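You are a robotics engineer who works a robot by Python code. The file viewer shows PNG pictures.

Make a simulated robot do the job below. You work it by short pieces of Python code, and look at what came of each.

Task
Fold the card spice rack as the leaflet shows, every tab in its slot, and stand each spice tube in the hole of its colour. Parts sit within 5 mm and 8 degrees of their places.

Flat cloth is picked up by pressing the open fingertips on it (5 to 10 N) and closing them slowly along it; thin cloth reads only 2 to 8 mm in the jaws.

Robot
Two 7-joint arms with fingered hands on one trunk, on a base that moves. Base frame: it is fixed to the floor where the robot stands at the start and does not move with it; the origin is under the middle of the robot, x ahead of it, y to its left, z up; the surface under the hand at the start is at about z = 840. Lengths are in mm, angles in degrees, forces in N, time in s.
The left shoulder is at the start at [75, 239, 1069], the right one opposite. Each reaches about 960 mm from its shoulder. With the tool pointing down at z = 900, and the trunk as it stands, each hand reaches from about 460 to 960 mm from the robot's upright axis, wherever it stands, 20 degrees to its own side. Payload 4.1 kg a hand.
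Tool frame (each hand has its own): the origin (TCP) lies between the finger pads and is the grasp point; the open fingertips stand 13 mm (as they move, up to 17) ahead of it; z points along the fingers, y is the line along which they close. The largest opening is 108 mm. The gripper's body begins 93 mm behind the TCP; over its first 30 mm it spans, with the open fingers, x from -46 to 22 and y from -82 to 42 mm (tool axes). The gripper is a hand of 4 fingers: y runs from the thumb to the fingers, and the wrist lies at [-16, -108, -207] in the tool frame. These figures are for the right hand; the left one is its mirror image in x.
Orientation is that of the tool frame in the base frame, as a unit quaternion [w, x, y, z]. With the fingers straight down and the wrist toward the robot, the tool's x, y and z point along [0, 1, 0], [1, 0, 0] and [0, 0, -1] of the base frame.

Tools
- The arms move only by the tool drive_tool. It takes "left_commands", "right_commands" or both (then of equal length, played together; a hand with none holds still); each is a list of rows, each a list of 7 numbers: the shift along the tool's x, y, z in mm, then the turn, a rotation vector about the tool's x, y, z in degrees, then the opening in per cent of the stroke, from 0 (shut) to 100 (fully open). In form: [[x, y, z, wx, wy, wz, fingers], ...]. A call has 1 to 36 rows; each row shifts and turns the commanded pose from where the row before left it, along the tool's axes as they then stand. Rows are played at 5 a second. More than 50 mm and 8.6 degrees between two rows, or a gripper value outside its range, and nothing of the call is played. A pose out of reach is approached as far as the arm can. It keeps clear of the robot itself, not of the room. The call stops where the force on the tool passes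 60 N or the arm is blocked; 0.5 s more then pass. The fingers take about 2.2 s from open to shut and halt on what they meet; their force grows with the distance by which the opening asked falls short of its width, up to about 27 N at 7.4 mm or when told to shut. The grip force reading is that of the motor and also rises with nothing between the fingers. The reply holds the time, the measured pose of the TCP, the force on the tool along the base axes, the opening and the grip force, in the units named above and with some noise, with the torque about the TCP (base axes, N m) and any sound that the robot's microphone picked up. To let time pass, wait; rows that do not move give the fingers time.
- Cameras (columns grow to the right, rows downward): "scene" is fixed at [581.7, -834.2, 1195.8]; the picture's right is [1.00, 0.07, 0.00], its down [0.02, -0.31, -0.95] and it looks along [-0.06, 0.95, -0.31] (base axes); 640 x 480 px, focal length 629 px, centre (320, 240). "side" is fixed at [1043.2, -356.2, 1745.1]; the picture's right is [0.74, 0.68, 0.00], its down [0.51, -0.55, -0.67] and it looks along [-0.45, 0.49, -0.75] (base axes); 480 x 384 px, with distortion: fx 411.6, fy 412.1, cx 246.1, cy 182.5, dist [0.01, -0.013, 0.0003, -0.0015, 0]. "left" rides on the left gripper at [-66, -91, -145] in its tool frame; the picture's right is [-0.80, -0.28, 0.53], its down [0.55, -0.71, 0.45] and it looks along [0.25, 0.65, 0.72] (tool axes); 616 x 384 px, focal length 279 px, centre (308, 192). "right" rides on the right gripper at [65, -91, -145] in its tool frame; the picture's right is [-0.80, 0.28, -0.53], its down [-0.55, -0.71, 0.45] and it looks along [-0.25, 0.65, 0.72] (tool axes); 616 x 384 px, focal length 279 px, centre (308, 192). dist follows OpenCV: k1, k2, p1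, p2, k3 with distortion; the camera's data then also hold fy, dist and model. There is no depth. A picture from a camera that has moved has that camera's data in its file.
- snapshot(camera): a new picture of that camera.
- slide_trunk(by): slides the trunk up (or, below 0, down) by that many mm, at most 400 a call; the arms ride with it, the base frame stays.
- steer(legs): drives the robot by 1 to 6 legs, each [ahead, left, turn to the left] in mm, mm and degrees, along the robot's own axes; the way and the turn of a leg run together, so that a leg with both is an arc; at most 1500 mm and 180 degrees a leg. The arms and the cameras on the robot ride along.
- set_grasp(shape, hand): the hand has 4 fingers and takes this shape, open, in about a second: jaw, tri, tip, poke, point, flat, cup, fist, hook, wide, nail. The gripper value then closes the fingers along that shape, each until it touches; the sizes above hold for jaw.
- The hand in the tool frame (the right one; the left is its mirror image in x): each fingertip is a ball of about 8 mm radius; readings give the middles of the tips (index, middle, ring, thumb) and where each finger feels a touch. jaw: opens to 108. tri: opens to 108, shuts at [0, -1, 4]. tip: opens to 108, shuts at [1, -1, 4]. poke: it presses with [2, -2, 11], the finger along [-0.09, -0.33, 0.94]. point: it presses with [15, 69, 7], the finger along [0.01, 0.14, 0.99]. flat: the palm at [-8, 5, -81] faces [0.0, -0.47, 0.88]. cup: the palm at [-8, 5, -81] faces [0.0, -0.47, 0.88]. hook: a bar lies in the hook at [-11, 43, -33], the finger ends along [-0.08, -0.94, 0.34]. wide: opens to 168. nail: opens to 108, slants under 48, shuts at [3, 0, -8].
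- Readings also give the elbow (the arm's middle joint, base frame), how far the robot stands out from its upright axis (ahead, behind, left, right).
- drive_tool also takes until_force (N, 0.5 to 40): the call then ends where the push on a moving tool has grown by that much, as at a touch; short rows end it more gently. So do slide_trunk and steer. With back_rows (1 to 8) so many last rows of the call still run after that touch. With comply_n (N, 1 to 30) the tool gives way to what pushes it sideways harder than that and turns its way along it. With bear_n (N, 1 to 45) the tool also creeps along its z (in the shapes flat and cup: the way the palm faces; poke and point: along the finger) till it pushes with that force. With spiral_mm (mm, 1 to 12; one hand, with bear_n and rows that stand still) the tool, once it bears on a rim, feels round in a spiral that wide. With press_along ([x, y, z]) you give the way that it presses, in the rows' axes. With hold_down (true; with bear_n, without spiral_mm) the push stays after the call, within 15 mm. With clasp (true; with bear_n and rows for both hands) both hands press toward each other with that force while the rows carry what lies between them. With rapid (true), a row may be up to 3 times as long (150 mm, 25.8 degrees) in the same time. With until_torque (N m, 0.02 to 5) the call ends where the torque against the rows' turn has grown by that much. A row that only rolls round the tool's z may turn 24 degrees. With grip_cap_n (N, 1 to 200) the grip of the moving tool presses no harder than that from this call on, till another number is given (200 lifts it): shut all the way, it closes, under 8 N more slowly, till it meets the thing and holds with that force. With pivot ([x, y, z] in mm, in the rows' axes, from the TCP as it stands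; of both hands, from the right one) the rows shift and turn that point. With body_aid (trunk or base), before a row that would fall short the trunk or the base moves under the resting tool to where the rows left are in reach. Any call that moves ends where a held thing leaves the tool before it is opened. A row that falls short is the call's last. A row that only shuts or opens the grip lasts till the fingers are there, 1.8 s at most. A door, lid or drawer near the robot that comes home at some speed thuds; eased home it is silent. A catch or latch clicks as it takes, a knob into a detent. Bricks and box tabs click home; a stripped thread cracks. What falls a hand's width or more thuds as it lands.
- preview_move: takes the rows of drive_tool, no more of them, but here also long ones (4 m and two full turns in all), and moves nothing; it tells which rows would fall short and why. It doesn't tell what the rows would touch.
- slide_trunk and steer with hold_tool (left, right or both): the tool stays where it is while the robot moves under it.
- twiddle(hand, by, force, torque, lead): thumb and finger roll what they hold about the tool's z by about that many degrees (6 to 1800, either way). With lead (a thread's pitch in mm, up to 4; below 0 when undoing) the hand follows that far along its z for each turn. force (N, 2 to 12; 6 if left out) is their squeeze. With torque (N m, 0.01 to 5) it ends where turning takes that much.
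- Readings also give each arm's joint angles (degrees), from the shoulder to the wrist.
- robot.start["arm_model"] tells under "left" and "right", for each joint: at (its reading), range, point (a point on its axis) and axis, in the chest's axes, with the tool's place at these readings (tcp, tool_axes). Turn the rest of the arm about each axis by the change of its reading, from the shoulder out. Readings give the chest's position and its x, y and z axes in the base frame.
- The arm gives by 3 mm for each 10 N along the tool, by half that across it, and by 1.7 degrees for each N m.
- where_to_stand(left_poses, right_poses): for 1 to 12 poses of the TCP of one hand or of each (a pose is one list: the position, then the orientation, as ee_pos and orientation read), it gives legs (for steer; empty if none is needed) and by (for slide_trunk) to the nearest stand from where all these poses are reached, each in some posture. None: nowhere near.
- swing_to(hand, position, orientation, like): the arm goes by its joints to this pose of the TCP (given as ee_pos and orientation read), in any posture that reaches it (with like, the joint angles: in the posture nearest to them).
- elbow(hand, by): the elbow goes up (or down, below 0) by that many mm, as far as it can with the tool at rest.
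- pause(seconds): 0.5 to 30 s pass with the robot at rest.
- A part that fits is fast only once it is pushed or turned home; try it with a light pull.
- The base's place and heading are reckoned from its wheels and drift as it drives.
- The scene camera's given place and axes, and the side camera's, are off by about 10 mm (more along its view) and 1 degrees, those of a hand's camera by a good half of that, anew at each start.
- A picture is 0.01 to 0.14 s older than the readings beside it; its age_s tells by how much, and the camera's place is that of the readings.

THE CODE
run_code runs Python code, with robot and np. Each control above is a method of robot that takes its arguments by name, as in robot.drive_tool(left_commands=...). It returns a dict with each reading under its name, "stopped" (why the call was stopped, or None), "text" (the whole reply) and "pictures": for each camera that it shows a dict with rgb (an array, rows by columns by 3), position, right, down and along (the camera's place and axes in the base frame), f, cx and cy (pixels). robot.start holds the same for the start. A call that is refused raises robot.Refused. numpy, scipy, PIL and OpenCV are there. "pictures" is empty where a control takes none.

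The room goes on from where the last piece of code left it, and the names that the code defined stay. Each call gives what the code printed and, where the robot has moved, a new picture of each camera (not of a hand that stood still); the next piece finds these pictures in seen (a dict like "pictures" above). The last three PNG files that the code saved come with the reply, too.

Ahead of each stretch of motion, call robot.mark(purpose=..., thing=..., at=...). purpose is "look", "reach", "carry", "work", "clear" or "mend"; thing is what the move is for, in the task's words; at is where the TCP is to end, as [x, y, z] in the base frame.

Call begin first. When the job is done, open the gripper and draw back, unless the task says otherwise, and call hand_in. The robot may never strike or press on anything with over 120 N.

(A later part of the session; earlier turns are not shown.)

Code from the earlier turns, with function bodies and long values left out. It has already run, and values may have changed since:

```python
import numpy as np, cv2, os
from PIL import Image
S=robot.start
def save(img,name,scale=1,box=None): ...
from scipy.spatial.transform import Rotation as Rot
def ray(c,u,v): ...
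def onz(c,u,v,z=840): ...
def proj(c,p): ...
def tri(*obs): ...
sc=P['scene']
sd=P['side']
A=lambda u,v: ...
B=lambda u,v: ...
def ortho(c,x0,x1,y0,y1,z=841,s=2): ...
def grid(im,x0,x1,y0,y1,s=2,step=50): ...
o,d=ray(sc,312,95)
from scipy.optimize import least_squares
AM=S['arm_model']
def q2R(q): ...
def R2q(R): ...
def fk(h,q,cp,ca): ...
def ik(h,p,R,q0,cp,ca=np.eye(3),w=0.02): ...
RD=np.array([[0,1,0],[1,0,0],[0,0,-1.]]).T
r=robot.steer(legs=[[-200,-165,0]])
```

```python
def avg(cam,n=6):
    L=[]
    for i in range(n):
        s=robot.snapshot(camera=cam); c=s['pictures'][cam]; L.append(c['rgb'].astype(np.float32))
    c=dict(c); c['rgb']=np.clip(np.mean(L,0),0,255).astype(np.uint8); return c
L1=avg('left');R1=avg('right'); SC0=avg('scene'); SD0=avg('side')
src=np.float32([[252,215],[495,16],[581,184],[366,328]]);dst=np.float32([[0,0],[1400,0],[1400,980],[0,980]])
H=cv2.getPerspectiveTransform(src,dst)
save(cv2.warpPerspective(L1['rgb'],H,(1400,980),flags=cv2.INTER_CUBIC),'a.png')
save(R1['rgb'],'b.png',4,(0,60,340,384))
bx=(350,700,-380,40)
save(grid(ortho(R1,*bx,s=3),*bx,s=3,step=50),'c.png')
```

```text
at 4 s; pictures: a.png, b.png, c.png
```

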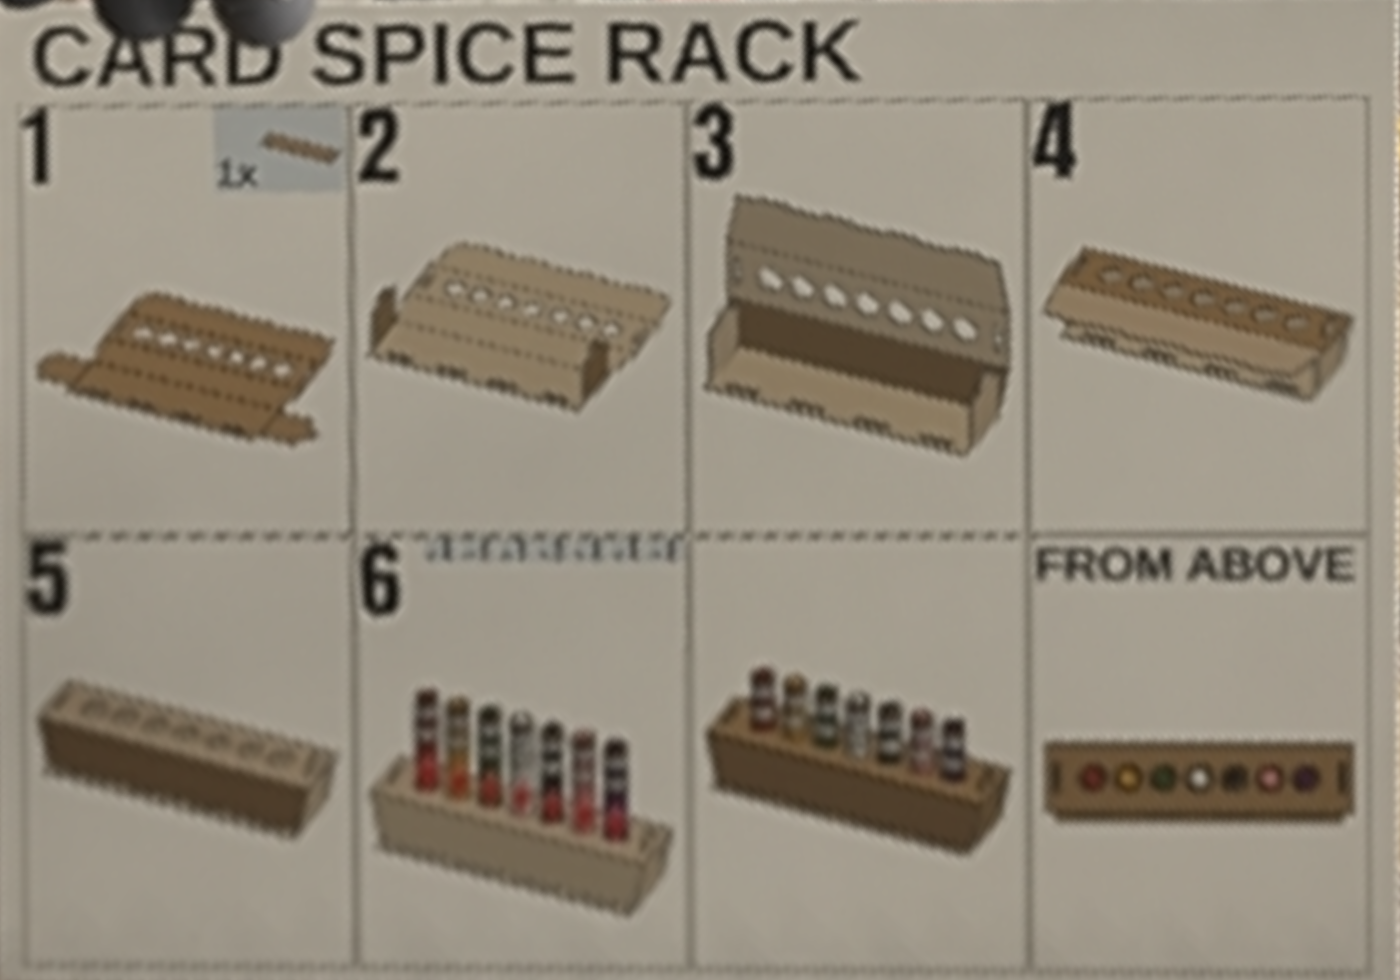

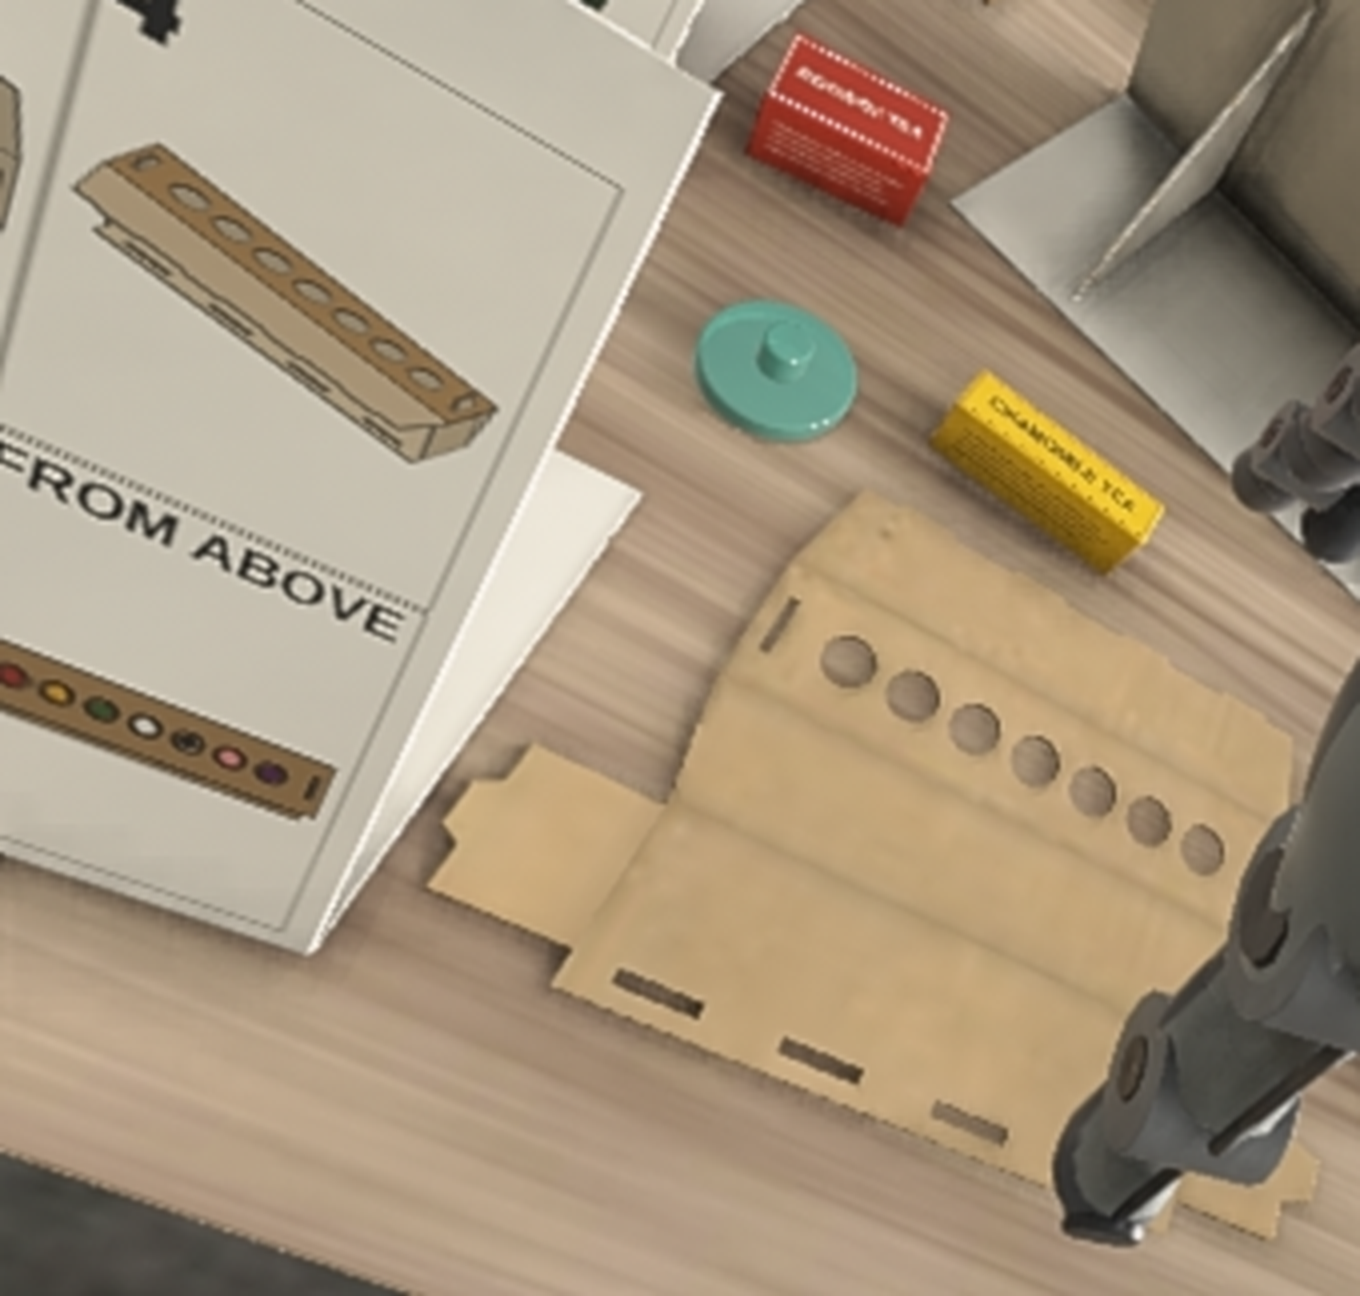

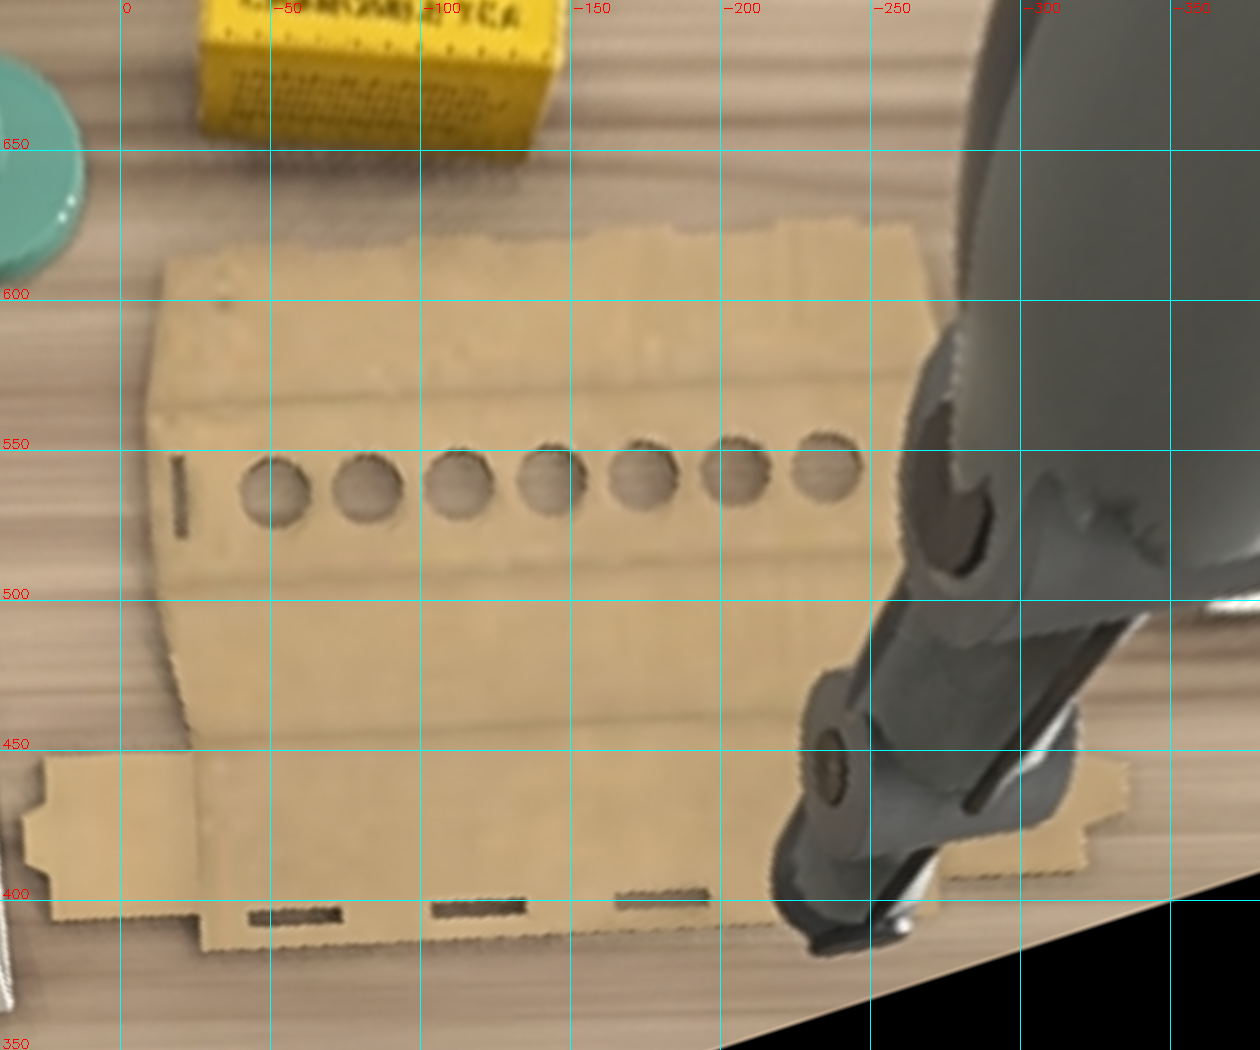

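```python
def crop(c,box,s,name,pts=None,step=10):
    im=Image.fromarray(c['rgb']).crop(box); im=im.resize((im.width*s,im.height*s),Image.BICUBIC); a=np.array(im)
    for u in range(int(np.ceil(box[0]/step)*step),box[2],step):
        x=(u-box[0])*s; cv2.line(a,(x,0),(x,6),(255,255,0),1)
        if (u//step)%2==0: cv2.putText(a,str(u),(x-12,18),0,0.4,(255,255,0),1)
    for v in range(int(np.ceil(box[1]/step)*step),box[3],step):
        y=(v-box[1])*s; cv2.line(a,(0,y),(6,y),(255,255,0),1)
        if (v//step)%2==0: cv2.putText(a,str(v),(8,y+4),0,0.4,(255,255,0),1)
    if pts is not None:
        for p in pts: cv2.circle(a,(int(round((p[0]-box[0])*s)),int(round((p[1]-box[1])*s))),3,(255,0,0),1)
    if name: Image.fromarray(a).save(name)
    return a
crop(SC0,(170,370,310,460),10,'a.png')
crop(SC0,(200,285,420,430),6,'b.png')
crop(R1,(95,170,345,380),6,'c.png')
```

```text
at 4 s; pictures: a.png, b.png, c.png
```

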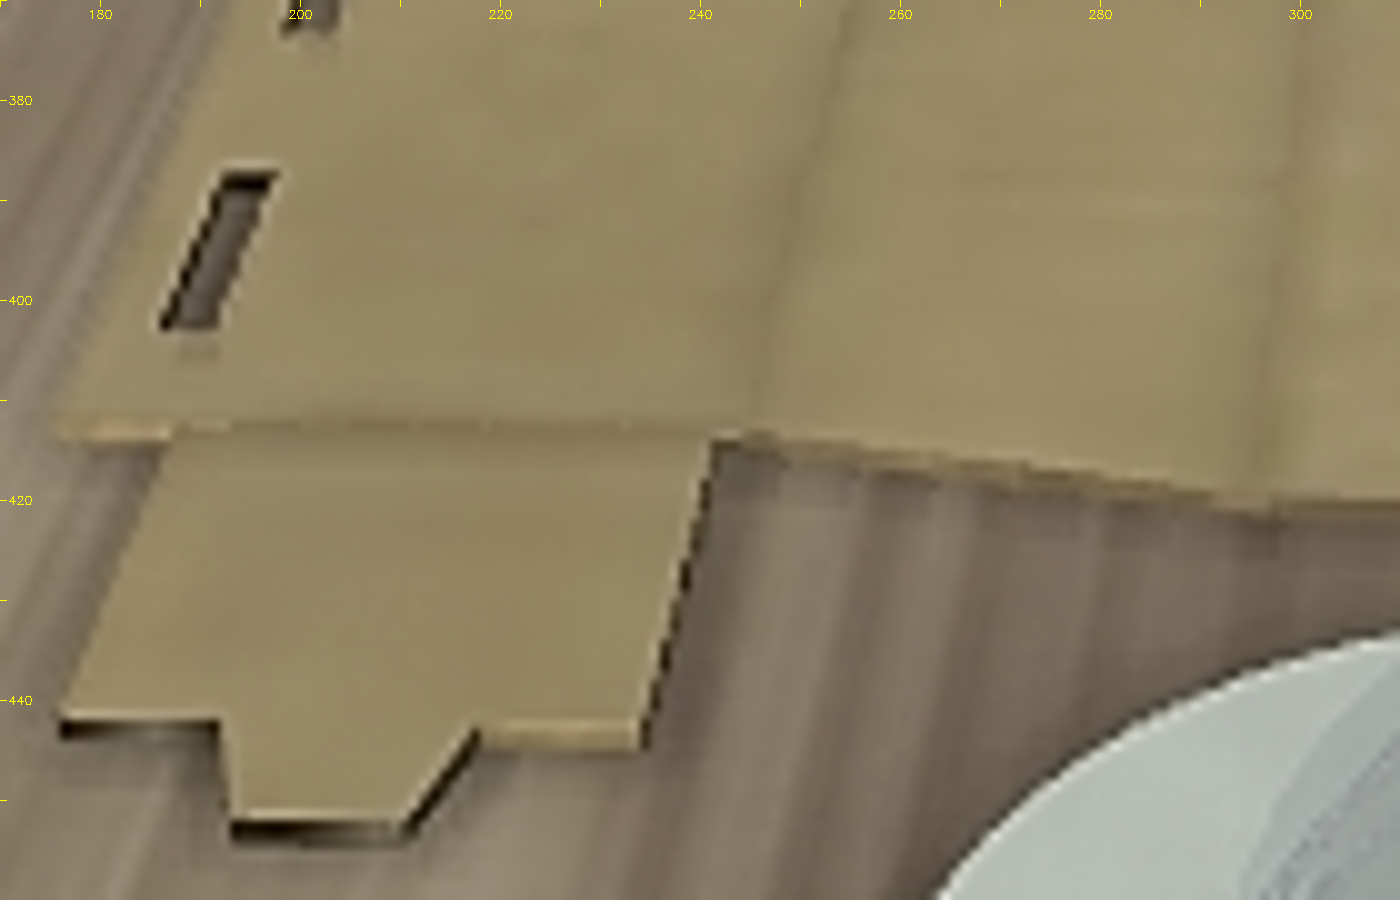

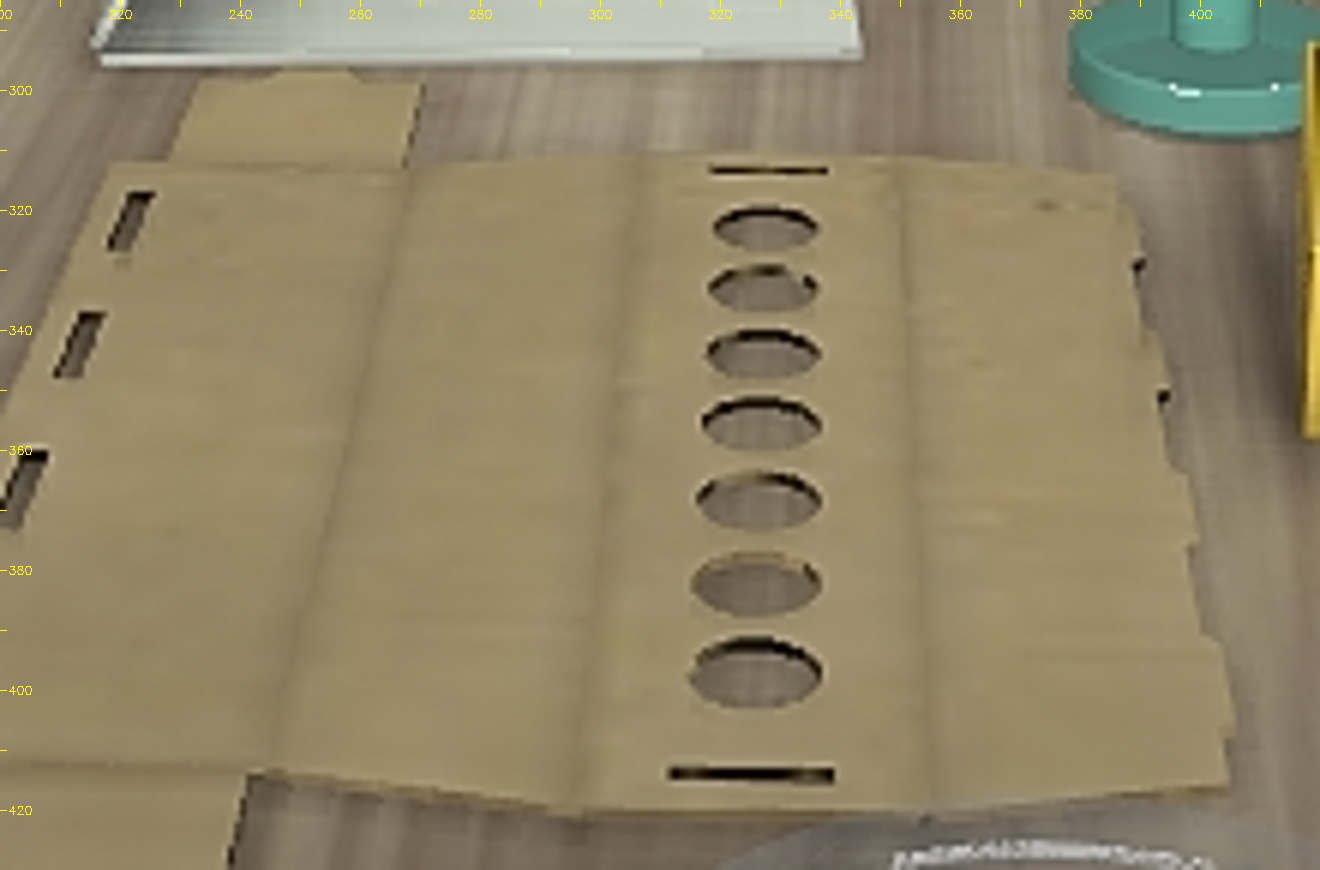

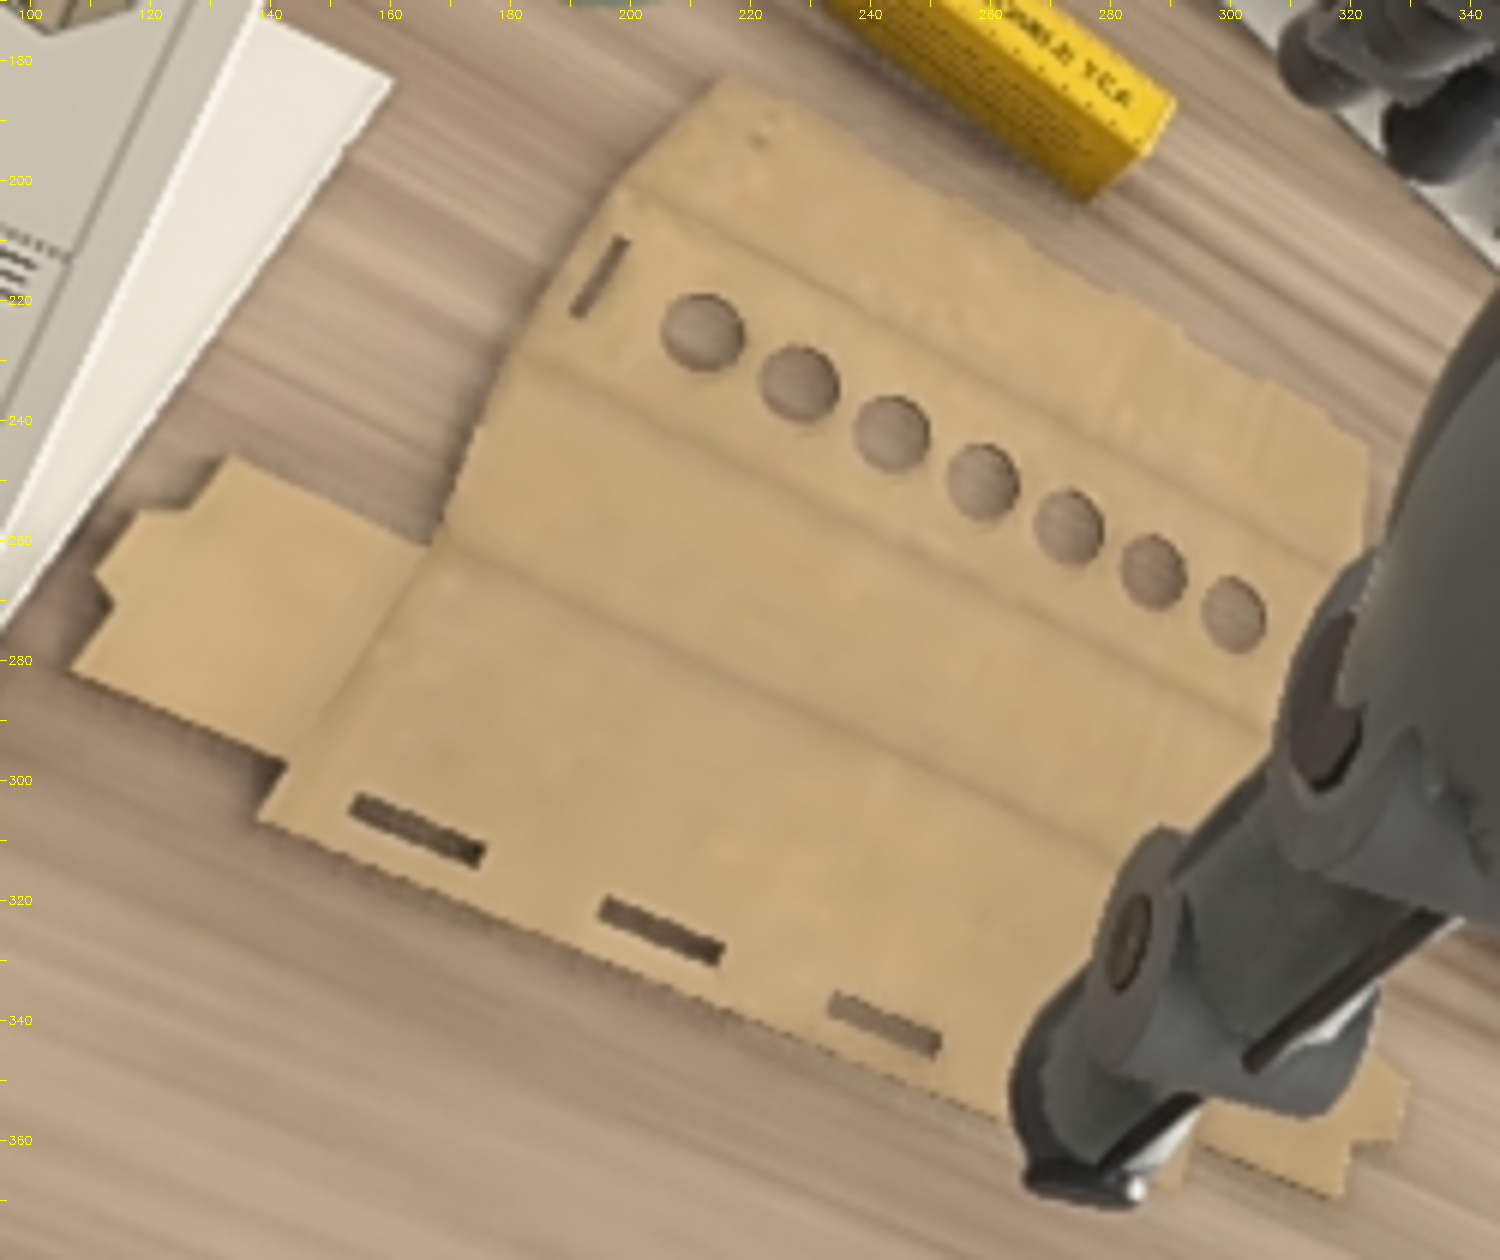

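```python
from scipy.interpolate import PchipInterpolator, CubicSpline
from scipy.spatial.transform import Slerp
ST={'r':r}
def upd(r):
    if 'left_ee_pos' in r: ST['r']=r
    return r
def pose(h):
    r=ST['r']; return np.array(r[h+'_ee_pos'],float), q2R(r[h+'_orientation'])
GR={'left':100.,'right':100.}
def rz(a): return Rot.from_euler('z',a,degrees=True).as_matrix()
def ry(a): return Rot.from_euler('y',a,degrees=True).as_matrix()
def rx(a): return Rot.from_euler('x',a,degrees=True).as_matrix()
def rows_from(poses,p0,R0):
    rows=[];p,R=p0,R0
    for pp,RR,g in poses:
        rows.append([*map(float,R.T@(pp-p)),*map(float,np.degrees(Rot.from_matrix(R.T@RR).as_rotvec())),float(np.clip(g,0,100))]);p,R=pp,RR
    return rows
def path(h,wps,n=None,v=35,w=6.5,ease=True,start=None):
    # wps: list of (p,R,g); smooth path through them
    p0,R0=start if start else pose(h)
    Ps=[p0];Rs=[R0];Gs=[GR[h]]
    for p,R,g in wps:
        Ps.append(np.array(p,float) if p is not None else Ps[-1]);Rs.append(R if R is not None else Rs[-1]);Gs.append(g if g is not None else Gs[-1])
    d=[max(np.linalg.norm(Ps[i+1]-Ps[i])/v,np.degrees(Rot.from_matrix(Rs[i].T@Rs[i+1]).magnitude())/w,abs(Gs[i+1]-Gs[i])/12,0.05) for i in range(len(wps))]
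    t=np.r_[0,np.cumsum(d)]
    if n is None: n=int(np.ceil(t[-1]*(1.2 if ease else 1)))+(1 if ease else 0)
    s=np.arange(1,n+1)/n
    if ease: s=0.55*s+0.45*(3*s*s-2*s**3)
    tt=np.clip(s*t[-1],0,t[-1])
    pp=PchipInterpolator(t,np.array(Ps))(tt); RR=Slerp(t,Rot.from_matrix(np.array(Rs)))(tt).as_matrix(); gg=np.interp(tt,t,Gs)
    return rows_from(list(zip(pp,RR,gg)),p0,R0)
def show(r,hands=('left','right')):
    print('t',r.get('time_s'),'stopped',r['stopped'])
    for h in hands:
        p=np.array(r[h+'_ee_pos']);R=q2R(r[h+'_orientation'])
        print(h,p,'z',np.round(R[:,2],2).tolist(),'F',r[h+'_ft_force'],'w',r[h+'_width'],'g',r[h+'_grip_force'],'elbow',r[h+'_elbow'],'q',r[h+'_joint angles'])
        print('   tips',[np.round(p+R@np.array(t),1).tolist() for t in r[h+'_fingertips']])
    known=('left_ee','right_ee','left_ori','right_ori','left_ft','right_ft','left_wr','right_wr','left_wi','right_wi','left_grip','right_grip','left_sh','right_sh','left_fingert','right_fingert','left_jo','right_jo','left_el','right_el','time_s','trunk t','robot x','stands','chest','at ')
    for l in r['text'].split('\n'):
        if not l.startswith(known): print('  >',l)
def drive(left=None,right=None,quiet=False,**k):
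    a={}
    if left is not None and right is not None:
        n=max(len(left),len(right))
        left=left+[[0]*6+[left[-1][6]]]*(n-len(left)); right=right+[[0]*6+[right[-1][6]]]*(n-len(right))
    if left is not None: a['left_commands']=left; GR['left']=left[-1][6]
    if right is not None: a['right_commands']=right; GR['right']=right[-1][6]
    r=upd(robot.drive_tool(**a,**k))
    if not quiet: show(r,[h for h,x in (('left',left),('right',right)) if x is not None])
    return r
RC=rz(2.6)@RD
Lr=path('left',[([290,110,1110],RC,70),([415,-70,930],RC,35)],n=20)
Rr=path('right',[([432,-325,910],RC,35)],n=20)
print(robot.preview_move(left_commands=Lr,right_commands=Rr)['text'])
```

```text
left hand would fall short: row 15, 16, 17, 18, 19, 20 (row 15: joint 1, 2 at its end (1 is at the shoulder); short by 20.0 mm and 0.0 degrees; another posture of the arm reaches the last pose; with body_aid the robot looks for a place from which the rows are in reach)
left fingertips at the last pose, as now bent (base frame): [[476.0, -78.0, 926.0], [475.0, -59.0, 926.0], [476.0, -41.0, 930.0], [354.0, -67.0, 928.0]]
right fingertips at the last pose, as now bent (base frame): [[491.0, -314.0, 906.0], [493.0, -333.0, 906.0], [494.0, -351.0, 910.0], [370.0, -336.0, 908.0]]
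at 4 s; pictures: scene, side
```

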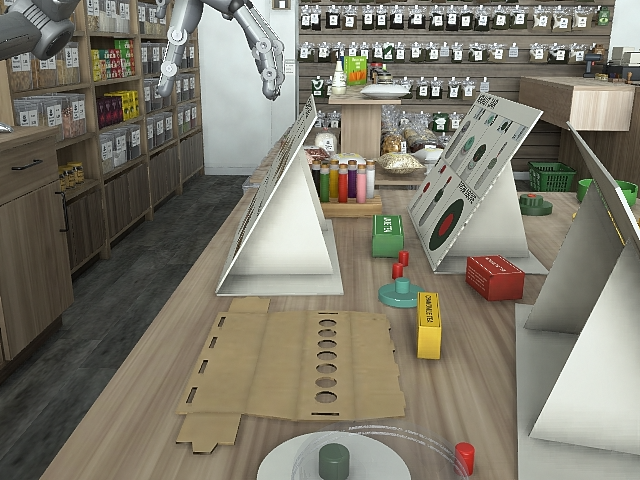

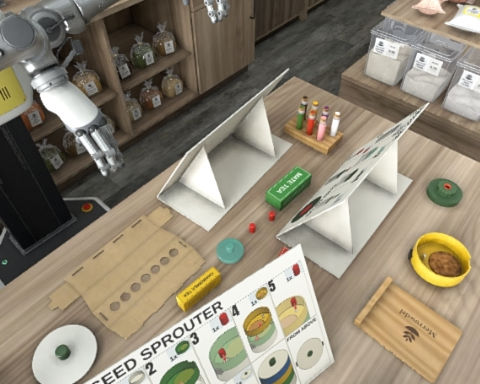

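```python
def chest(): return np.array(ST['r']['chest position'],float),ST['r']['chest axes']
cp,ca=chest()
def leafdist(p):
    # distance to the leaflet board (as a quad)
    o=np.array([363,37,840.]);a=np.array([-42,418,0.]);b=np.array([133,13,262.])
    s=np.clip((p-o)@a/(a@a),0,1);t=np.clip((p-o)@b/(b@b),0,1)
    return np.linalg.norm(p-(o+s*a+t*b))
q0=np.array(ST['r']['left_joint angles'])
for seed in ([40,25,-50,117,15,-100,65],[60,40,-62,110,45,-90,80],[75,45,-75,107,45,-78,84],[60,55,-65,110,45,-80,80]):
    q,e=ik('left',np.array([410,-70,950.]),RC,seed,cp,ca)
    print(q,round(e,1),fk('left',q,cp,ca)[2][3])
    out=[]
    for s in np.linspace(0,1,9):
        p,R,pts=fk('left',q0+(q-q0)*s,cp,ca)
        hp=[p+R@np.array(t) for t in ([51,78,12],[-25,78,12],[51,-70,12],[51,78,-100])]
        out.append((p.round().tolist(),round(min(leafdist(x) for x in hp)),round(min(leafdist(pts[3]*(1-k)+pts[5]*k) for k in np.linspace(0,1,6)))))
    print(out)
```

```text
[  47.1   27.1  -40.3  120.8   24.4 -111.2   63.9] 0.0 [177.7 187.2 956.6]
[([258.0, 330.0, 1255.0], 189, 478), ([287.0, 345.0, 1192.0], 124, 409), ([317.0, 338.0, 1128.0], 67, 339), ([348.0, 308.0, 1069.0], 14, 274), ([377.0, 258.0, 1019.0], 9, 221), ([400.0, 191.0, 981.0], 24, 185), ([416.0, 111.0, 957.0], 39, 170), ([420.0, 23.0, 947.0], 35, 178), ([410.0, -70.0, 950.0], 65, 204)]
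[ 61.7  44.2 -60.8 123.9  39.6 -97.   84.8] 0.0 [ 204.5  258.6 1074.9]
[([258.0, 330.0, 1255.0], 189, 478), ([290.0, 331.0, 1198.0], 126, 412), ([324.0, 313.0, 1143.0], 71, 347), ([356.0, 276.0, 1092.0], 21, 287), ([385.0, 223.0, 1048.0], 16, 238), ([407.0, 157.0, 1013.0], 10, 203), ([419.0, 83.0, 986.0], 25, 186), ([420.0, 6.0, 965.0], 25, 189), ([410.0, -70.0, 950.0], 65, 213)]
[ 72.8  50.2 -74.8 125.   44.5 -87.4  94. ] 0.0 [ 212.3  271.6 1148.2]
[([258.0, 330.0, 1255.0], 189, 478), ([294.0, 324.0, 1201.0], 125, 412), ([331.0, 298.0, 1149.0], 69, 348), ([366.0, 255.0, 1102.0], 19, 290), ([394.0, 198.0, 1061.0], 17, 243), ([414.0, 130.0, 1026.0], 12, 210), ([423.0, 60.0, 998.0], 20, 193), ([421.0, -9.0, 973.0], 20, 195), ([410.0, -70.0, 950.0], 65, 217)]
[ 66.2  47.2 -66.6 124.4  42.  -93.   88.9] 0.0 [ 208.5  266.5 1106.4]
[([258.0, 330.0, 1255.0], 189, 478), ([291.0, 328.0, 1200.0], 126, 412), ([326.0, 307.0, 1146.0], 70, 347), ([360.0, 267.0, 1096.0], 20, 289), ([389.0, 212.0, 1054.0], 16, 240), ([410.0, 146.0, 1019.0], 9, 206), ([421.0, 74.0, 991.0], 23, 189), ([421.0, 0.0, 969.0], 22, 192), ([410.0, -70.0, 950.0], 65, 215)]
at 4 s; pictures: none, as the robot has not moved
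```

```python
for tgt in ([300,20,1100],[320,-20,1100],[340,-50,1080]):
  for seed in ([60,55,-65,130,55,-90,80],[75,55,-75,130,55,-80,90]):
    q,e=ik('left',np.array(tgt,float),RC,seed,cp,ca)
    print(tgt,q,round(e,1),fk('left',q,cp,ca)[2][3])
    out=[]
    for s in np.linspace(0,1,9):
        p,R,pts=fk('left',q0+(q-q0)*s,cp,ca)
        hp=[p+R@np.array(t) for t in ([51,78,12],[-25,78,12],[51,-70,12],[51,78,-100])]
        out.append((p.round().tolist(),round(min(leafdist(x) for x in hp))))
    print(out)
```

```text
[300, 20, 1100] [  65.2   58.6  -33.8  142.    72.3 -113.    85.7] 15.1 [ 168.8  329.2 1153.2]
[([258.0, 330.0, 1255.0], 189), ([270.0, 314.0, 1219.0], 155), ([283.0, 288.0, 1188.0], 128), ([297.0, 253.0, 1162.0], 107), ([308.0, 212.0, 1141.0], 91), ([316.0, 165.0, 1125.0], 81), ([319.0, 116.0, 1114.0], 77), ([317.0, 67.0, 1107.0], 80), ([309.0, 19.0, 1103.0], 90)]
[300, 20, 1100] [  65.2   58.6  -33.8  142.    72.3 -113.    85.7] 15.1 [ 168.9  329.2 1153.2]
[([258.0, 330.0, 1255.0], 189), ([270.0, 314.0, 1219.0], 155), ([283.0, 288.0, 1188.0], 128), ([297.0, 253.0, 1162.0], 107), ([308.0, 212.0, 1141.0], 91), ([316.0, 165.0, 1125.0], 81), ([319.0, 116.0, 1114.0], 77), ([317.0, 67.0, 1107.0], 80), ([309.0, 19.0, 1103.0], 90)]
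[320, -20, 1100] [  71.3   56.2  -43.8  142.    66.6 -110.2   91.4] 0.0 [ 189.3  306.8 1173.1]
[([258.0, 330.0, 1255.0], 189), ([274.0, 313.0, 1217.0], 151), ([292.0, 284.0, 1184.0], 119), ([309.0, 244.0, 1157.0], 95), ([324.0, 196.0, 1136.0], 77), ([333.0, 143.0, 1121.0], 67), ([336.0, 87.0, 1111.0], 65), ([331.0, 32.0, 1104.0], 71), ([320.0, -20.0, 1100.0], 84)]
[320, -20, 1100] [  71.6   56.5  -44.2  142.    66.8 -109.9   91.5] 0.1 [ 188.7  307.5 1175.2]
[([258.0, 330.0, 1255.0], 189), ([274.0, 313.0, 1217.0], 151), ([292.0, 284.0, 1184.0], 119), ([309.0, 244.0, 1157.0], 95), ([324.0, 196.0, 1136.0], 77), ([333.0, 142.0, 1121.0], 67), ([336.0, 87.0, 1111.0], 65), ([331.0, 32.0, 1105.0], 71), ([320.0, -20.0, 1100.0], 84)]
[340, -50, 1080] [  76.9   55.2  -55.3  138.4   63.1 -103.8   94.6] 0.0 [ 201.4  290.6 1194.8]
[([258.0, 330.0, 1255.0], 189), ([280.0, 313.0, 1215.0], 145), ([303.0, 281.0, 1179.0], 107), ([325.0, 237.0, 1150.0], 78), ([343.0, 184.0, 1127.0], 57), ([355.0, 124.0, 1110.0], 44), ([358.0, 63.0, 1098.0], 41), ([353.0, 3.0, 1088.0], 47), ([340.0, -50.0, 1080.0], 71)]
[340, -50, 1080] [ 87.5  60.9 -68.5 138.9  65.5 -93.2  99. ] 0.0 [ 185.8  300.4 1257.9]
[([258.0, 330.0, 1255.0], 189), ([284.0, 307.0, 1218.0], 145), ([310.0, 270.0, 1186.0], 106), ([334.0, 221.0, 1159.0], 76), ([351.0, 164.0, 1138.0], 55), ([360.0, 104.0, 1121.0], 45), ([361.0, 45.0, 1107.0], 44), ([353.0, -8.0, 1094.0], 49), ([340.0, -50.0, 1080.0], 71)]
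at 4 s; pictures: none, as the robot has not moved
```

```python
robot.mark(purpose="reach",thing="right end flap of the card spice rack",at=[432,-326,890])
upd(robot.set_grasp(shape="nail",hand="right"))
Rr=path('right',[([420,-260,1000],RC,55),([432,-326,890],RC,35)],v=38)
r=drive(right=Rr)
RL=rz(-25)@RD
q,e=ik('left',np.array([325,-15,1090.]),RL,[65,52,-55,135,60,-95,80],cp,ca); print(q,e)
out=[]
for s in np.linspace(0,1,9):
    p,R,pts=fk('left',q0+(q-q0)*s,cp,ca)
    hp=[p+R@np.array(t) for t in ([51,78,12],[-25,78,12],[51,-70,12],[51,78,-100])]
    out.append((p.round().tolist(),round(min(leafdist(x) for x in hp))))
print(out); qL=q
R2=avg('right');SC1=avg('scene')
crop(R2,(150,120,430,384),5,'a.png')
crop(SC1,(120,230,320,460),6,'b.png')
```

```text
t 8.2 stopped None
right [ 433.  -326.   890.3] z [-0.0, 0.0, -1.0] F [0.5, 0.4, 0.7] w 38.8 g 0.1 elbow [181.9, -644.7, 1160.9] q [71.0, 58.1, -70.0, 104.9, -127.4, 67.5, -113.7]
   tips [[459.4, -323.7, 897.7], [430.1, -336.0, 939.8], [426.8, -353.1, 950.0], [405.5, -328.7, 899.5]]
  > right joints allow a turn about the tool's z of: [310.0, -30.0]
[ 66.2  65.2 -41.6 140.2  70.8 -86.6  61.2] 0.006381914515068354
[([258.0, 330.0, 1255.0], 189), ([278.0, 311.0, 1223.0], 152), ([299.0, 282.0, 1194.0], 118), ([318.0, 243.0, 1169.0], 89), ([333.0, 198.0, 1148.0], 67), ([342.0, 146.0, 1130.0], 54), ([344.0, 92.0, 1115.0], 49), ([338.0, 37.0, 1102.0], 53), ([325.0, -15.0, 1090.0], 77)]
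at 8 s; pictures: scene, right, side, a.png, b.png
```

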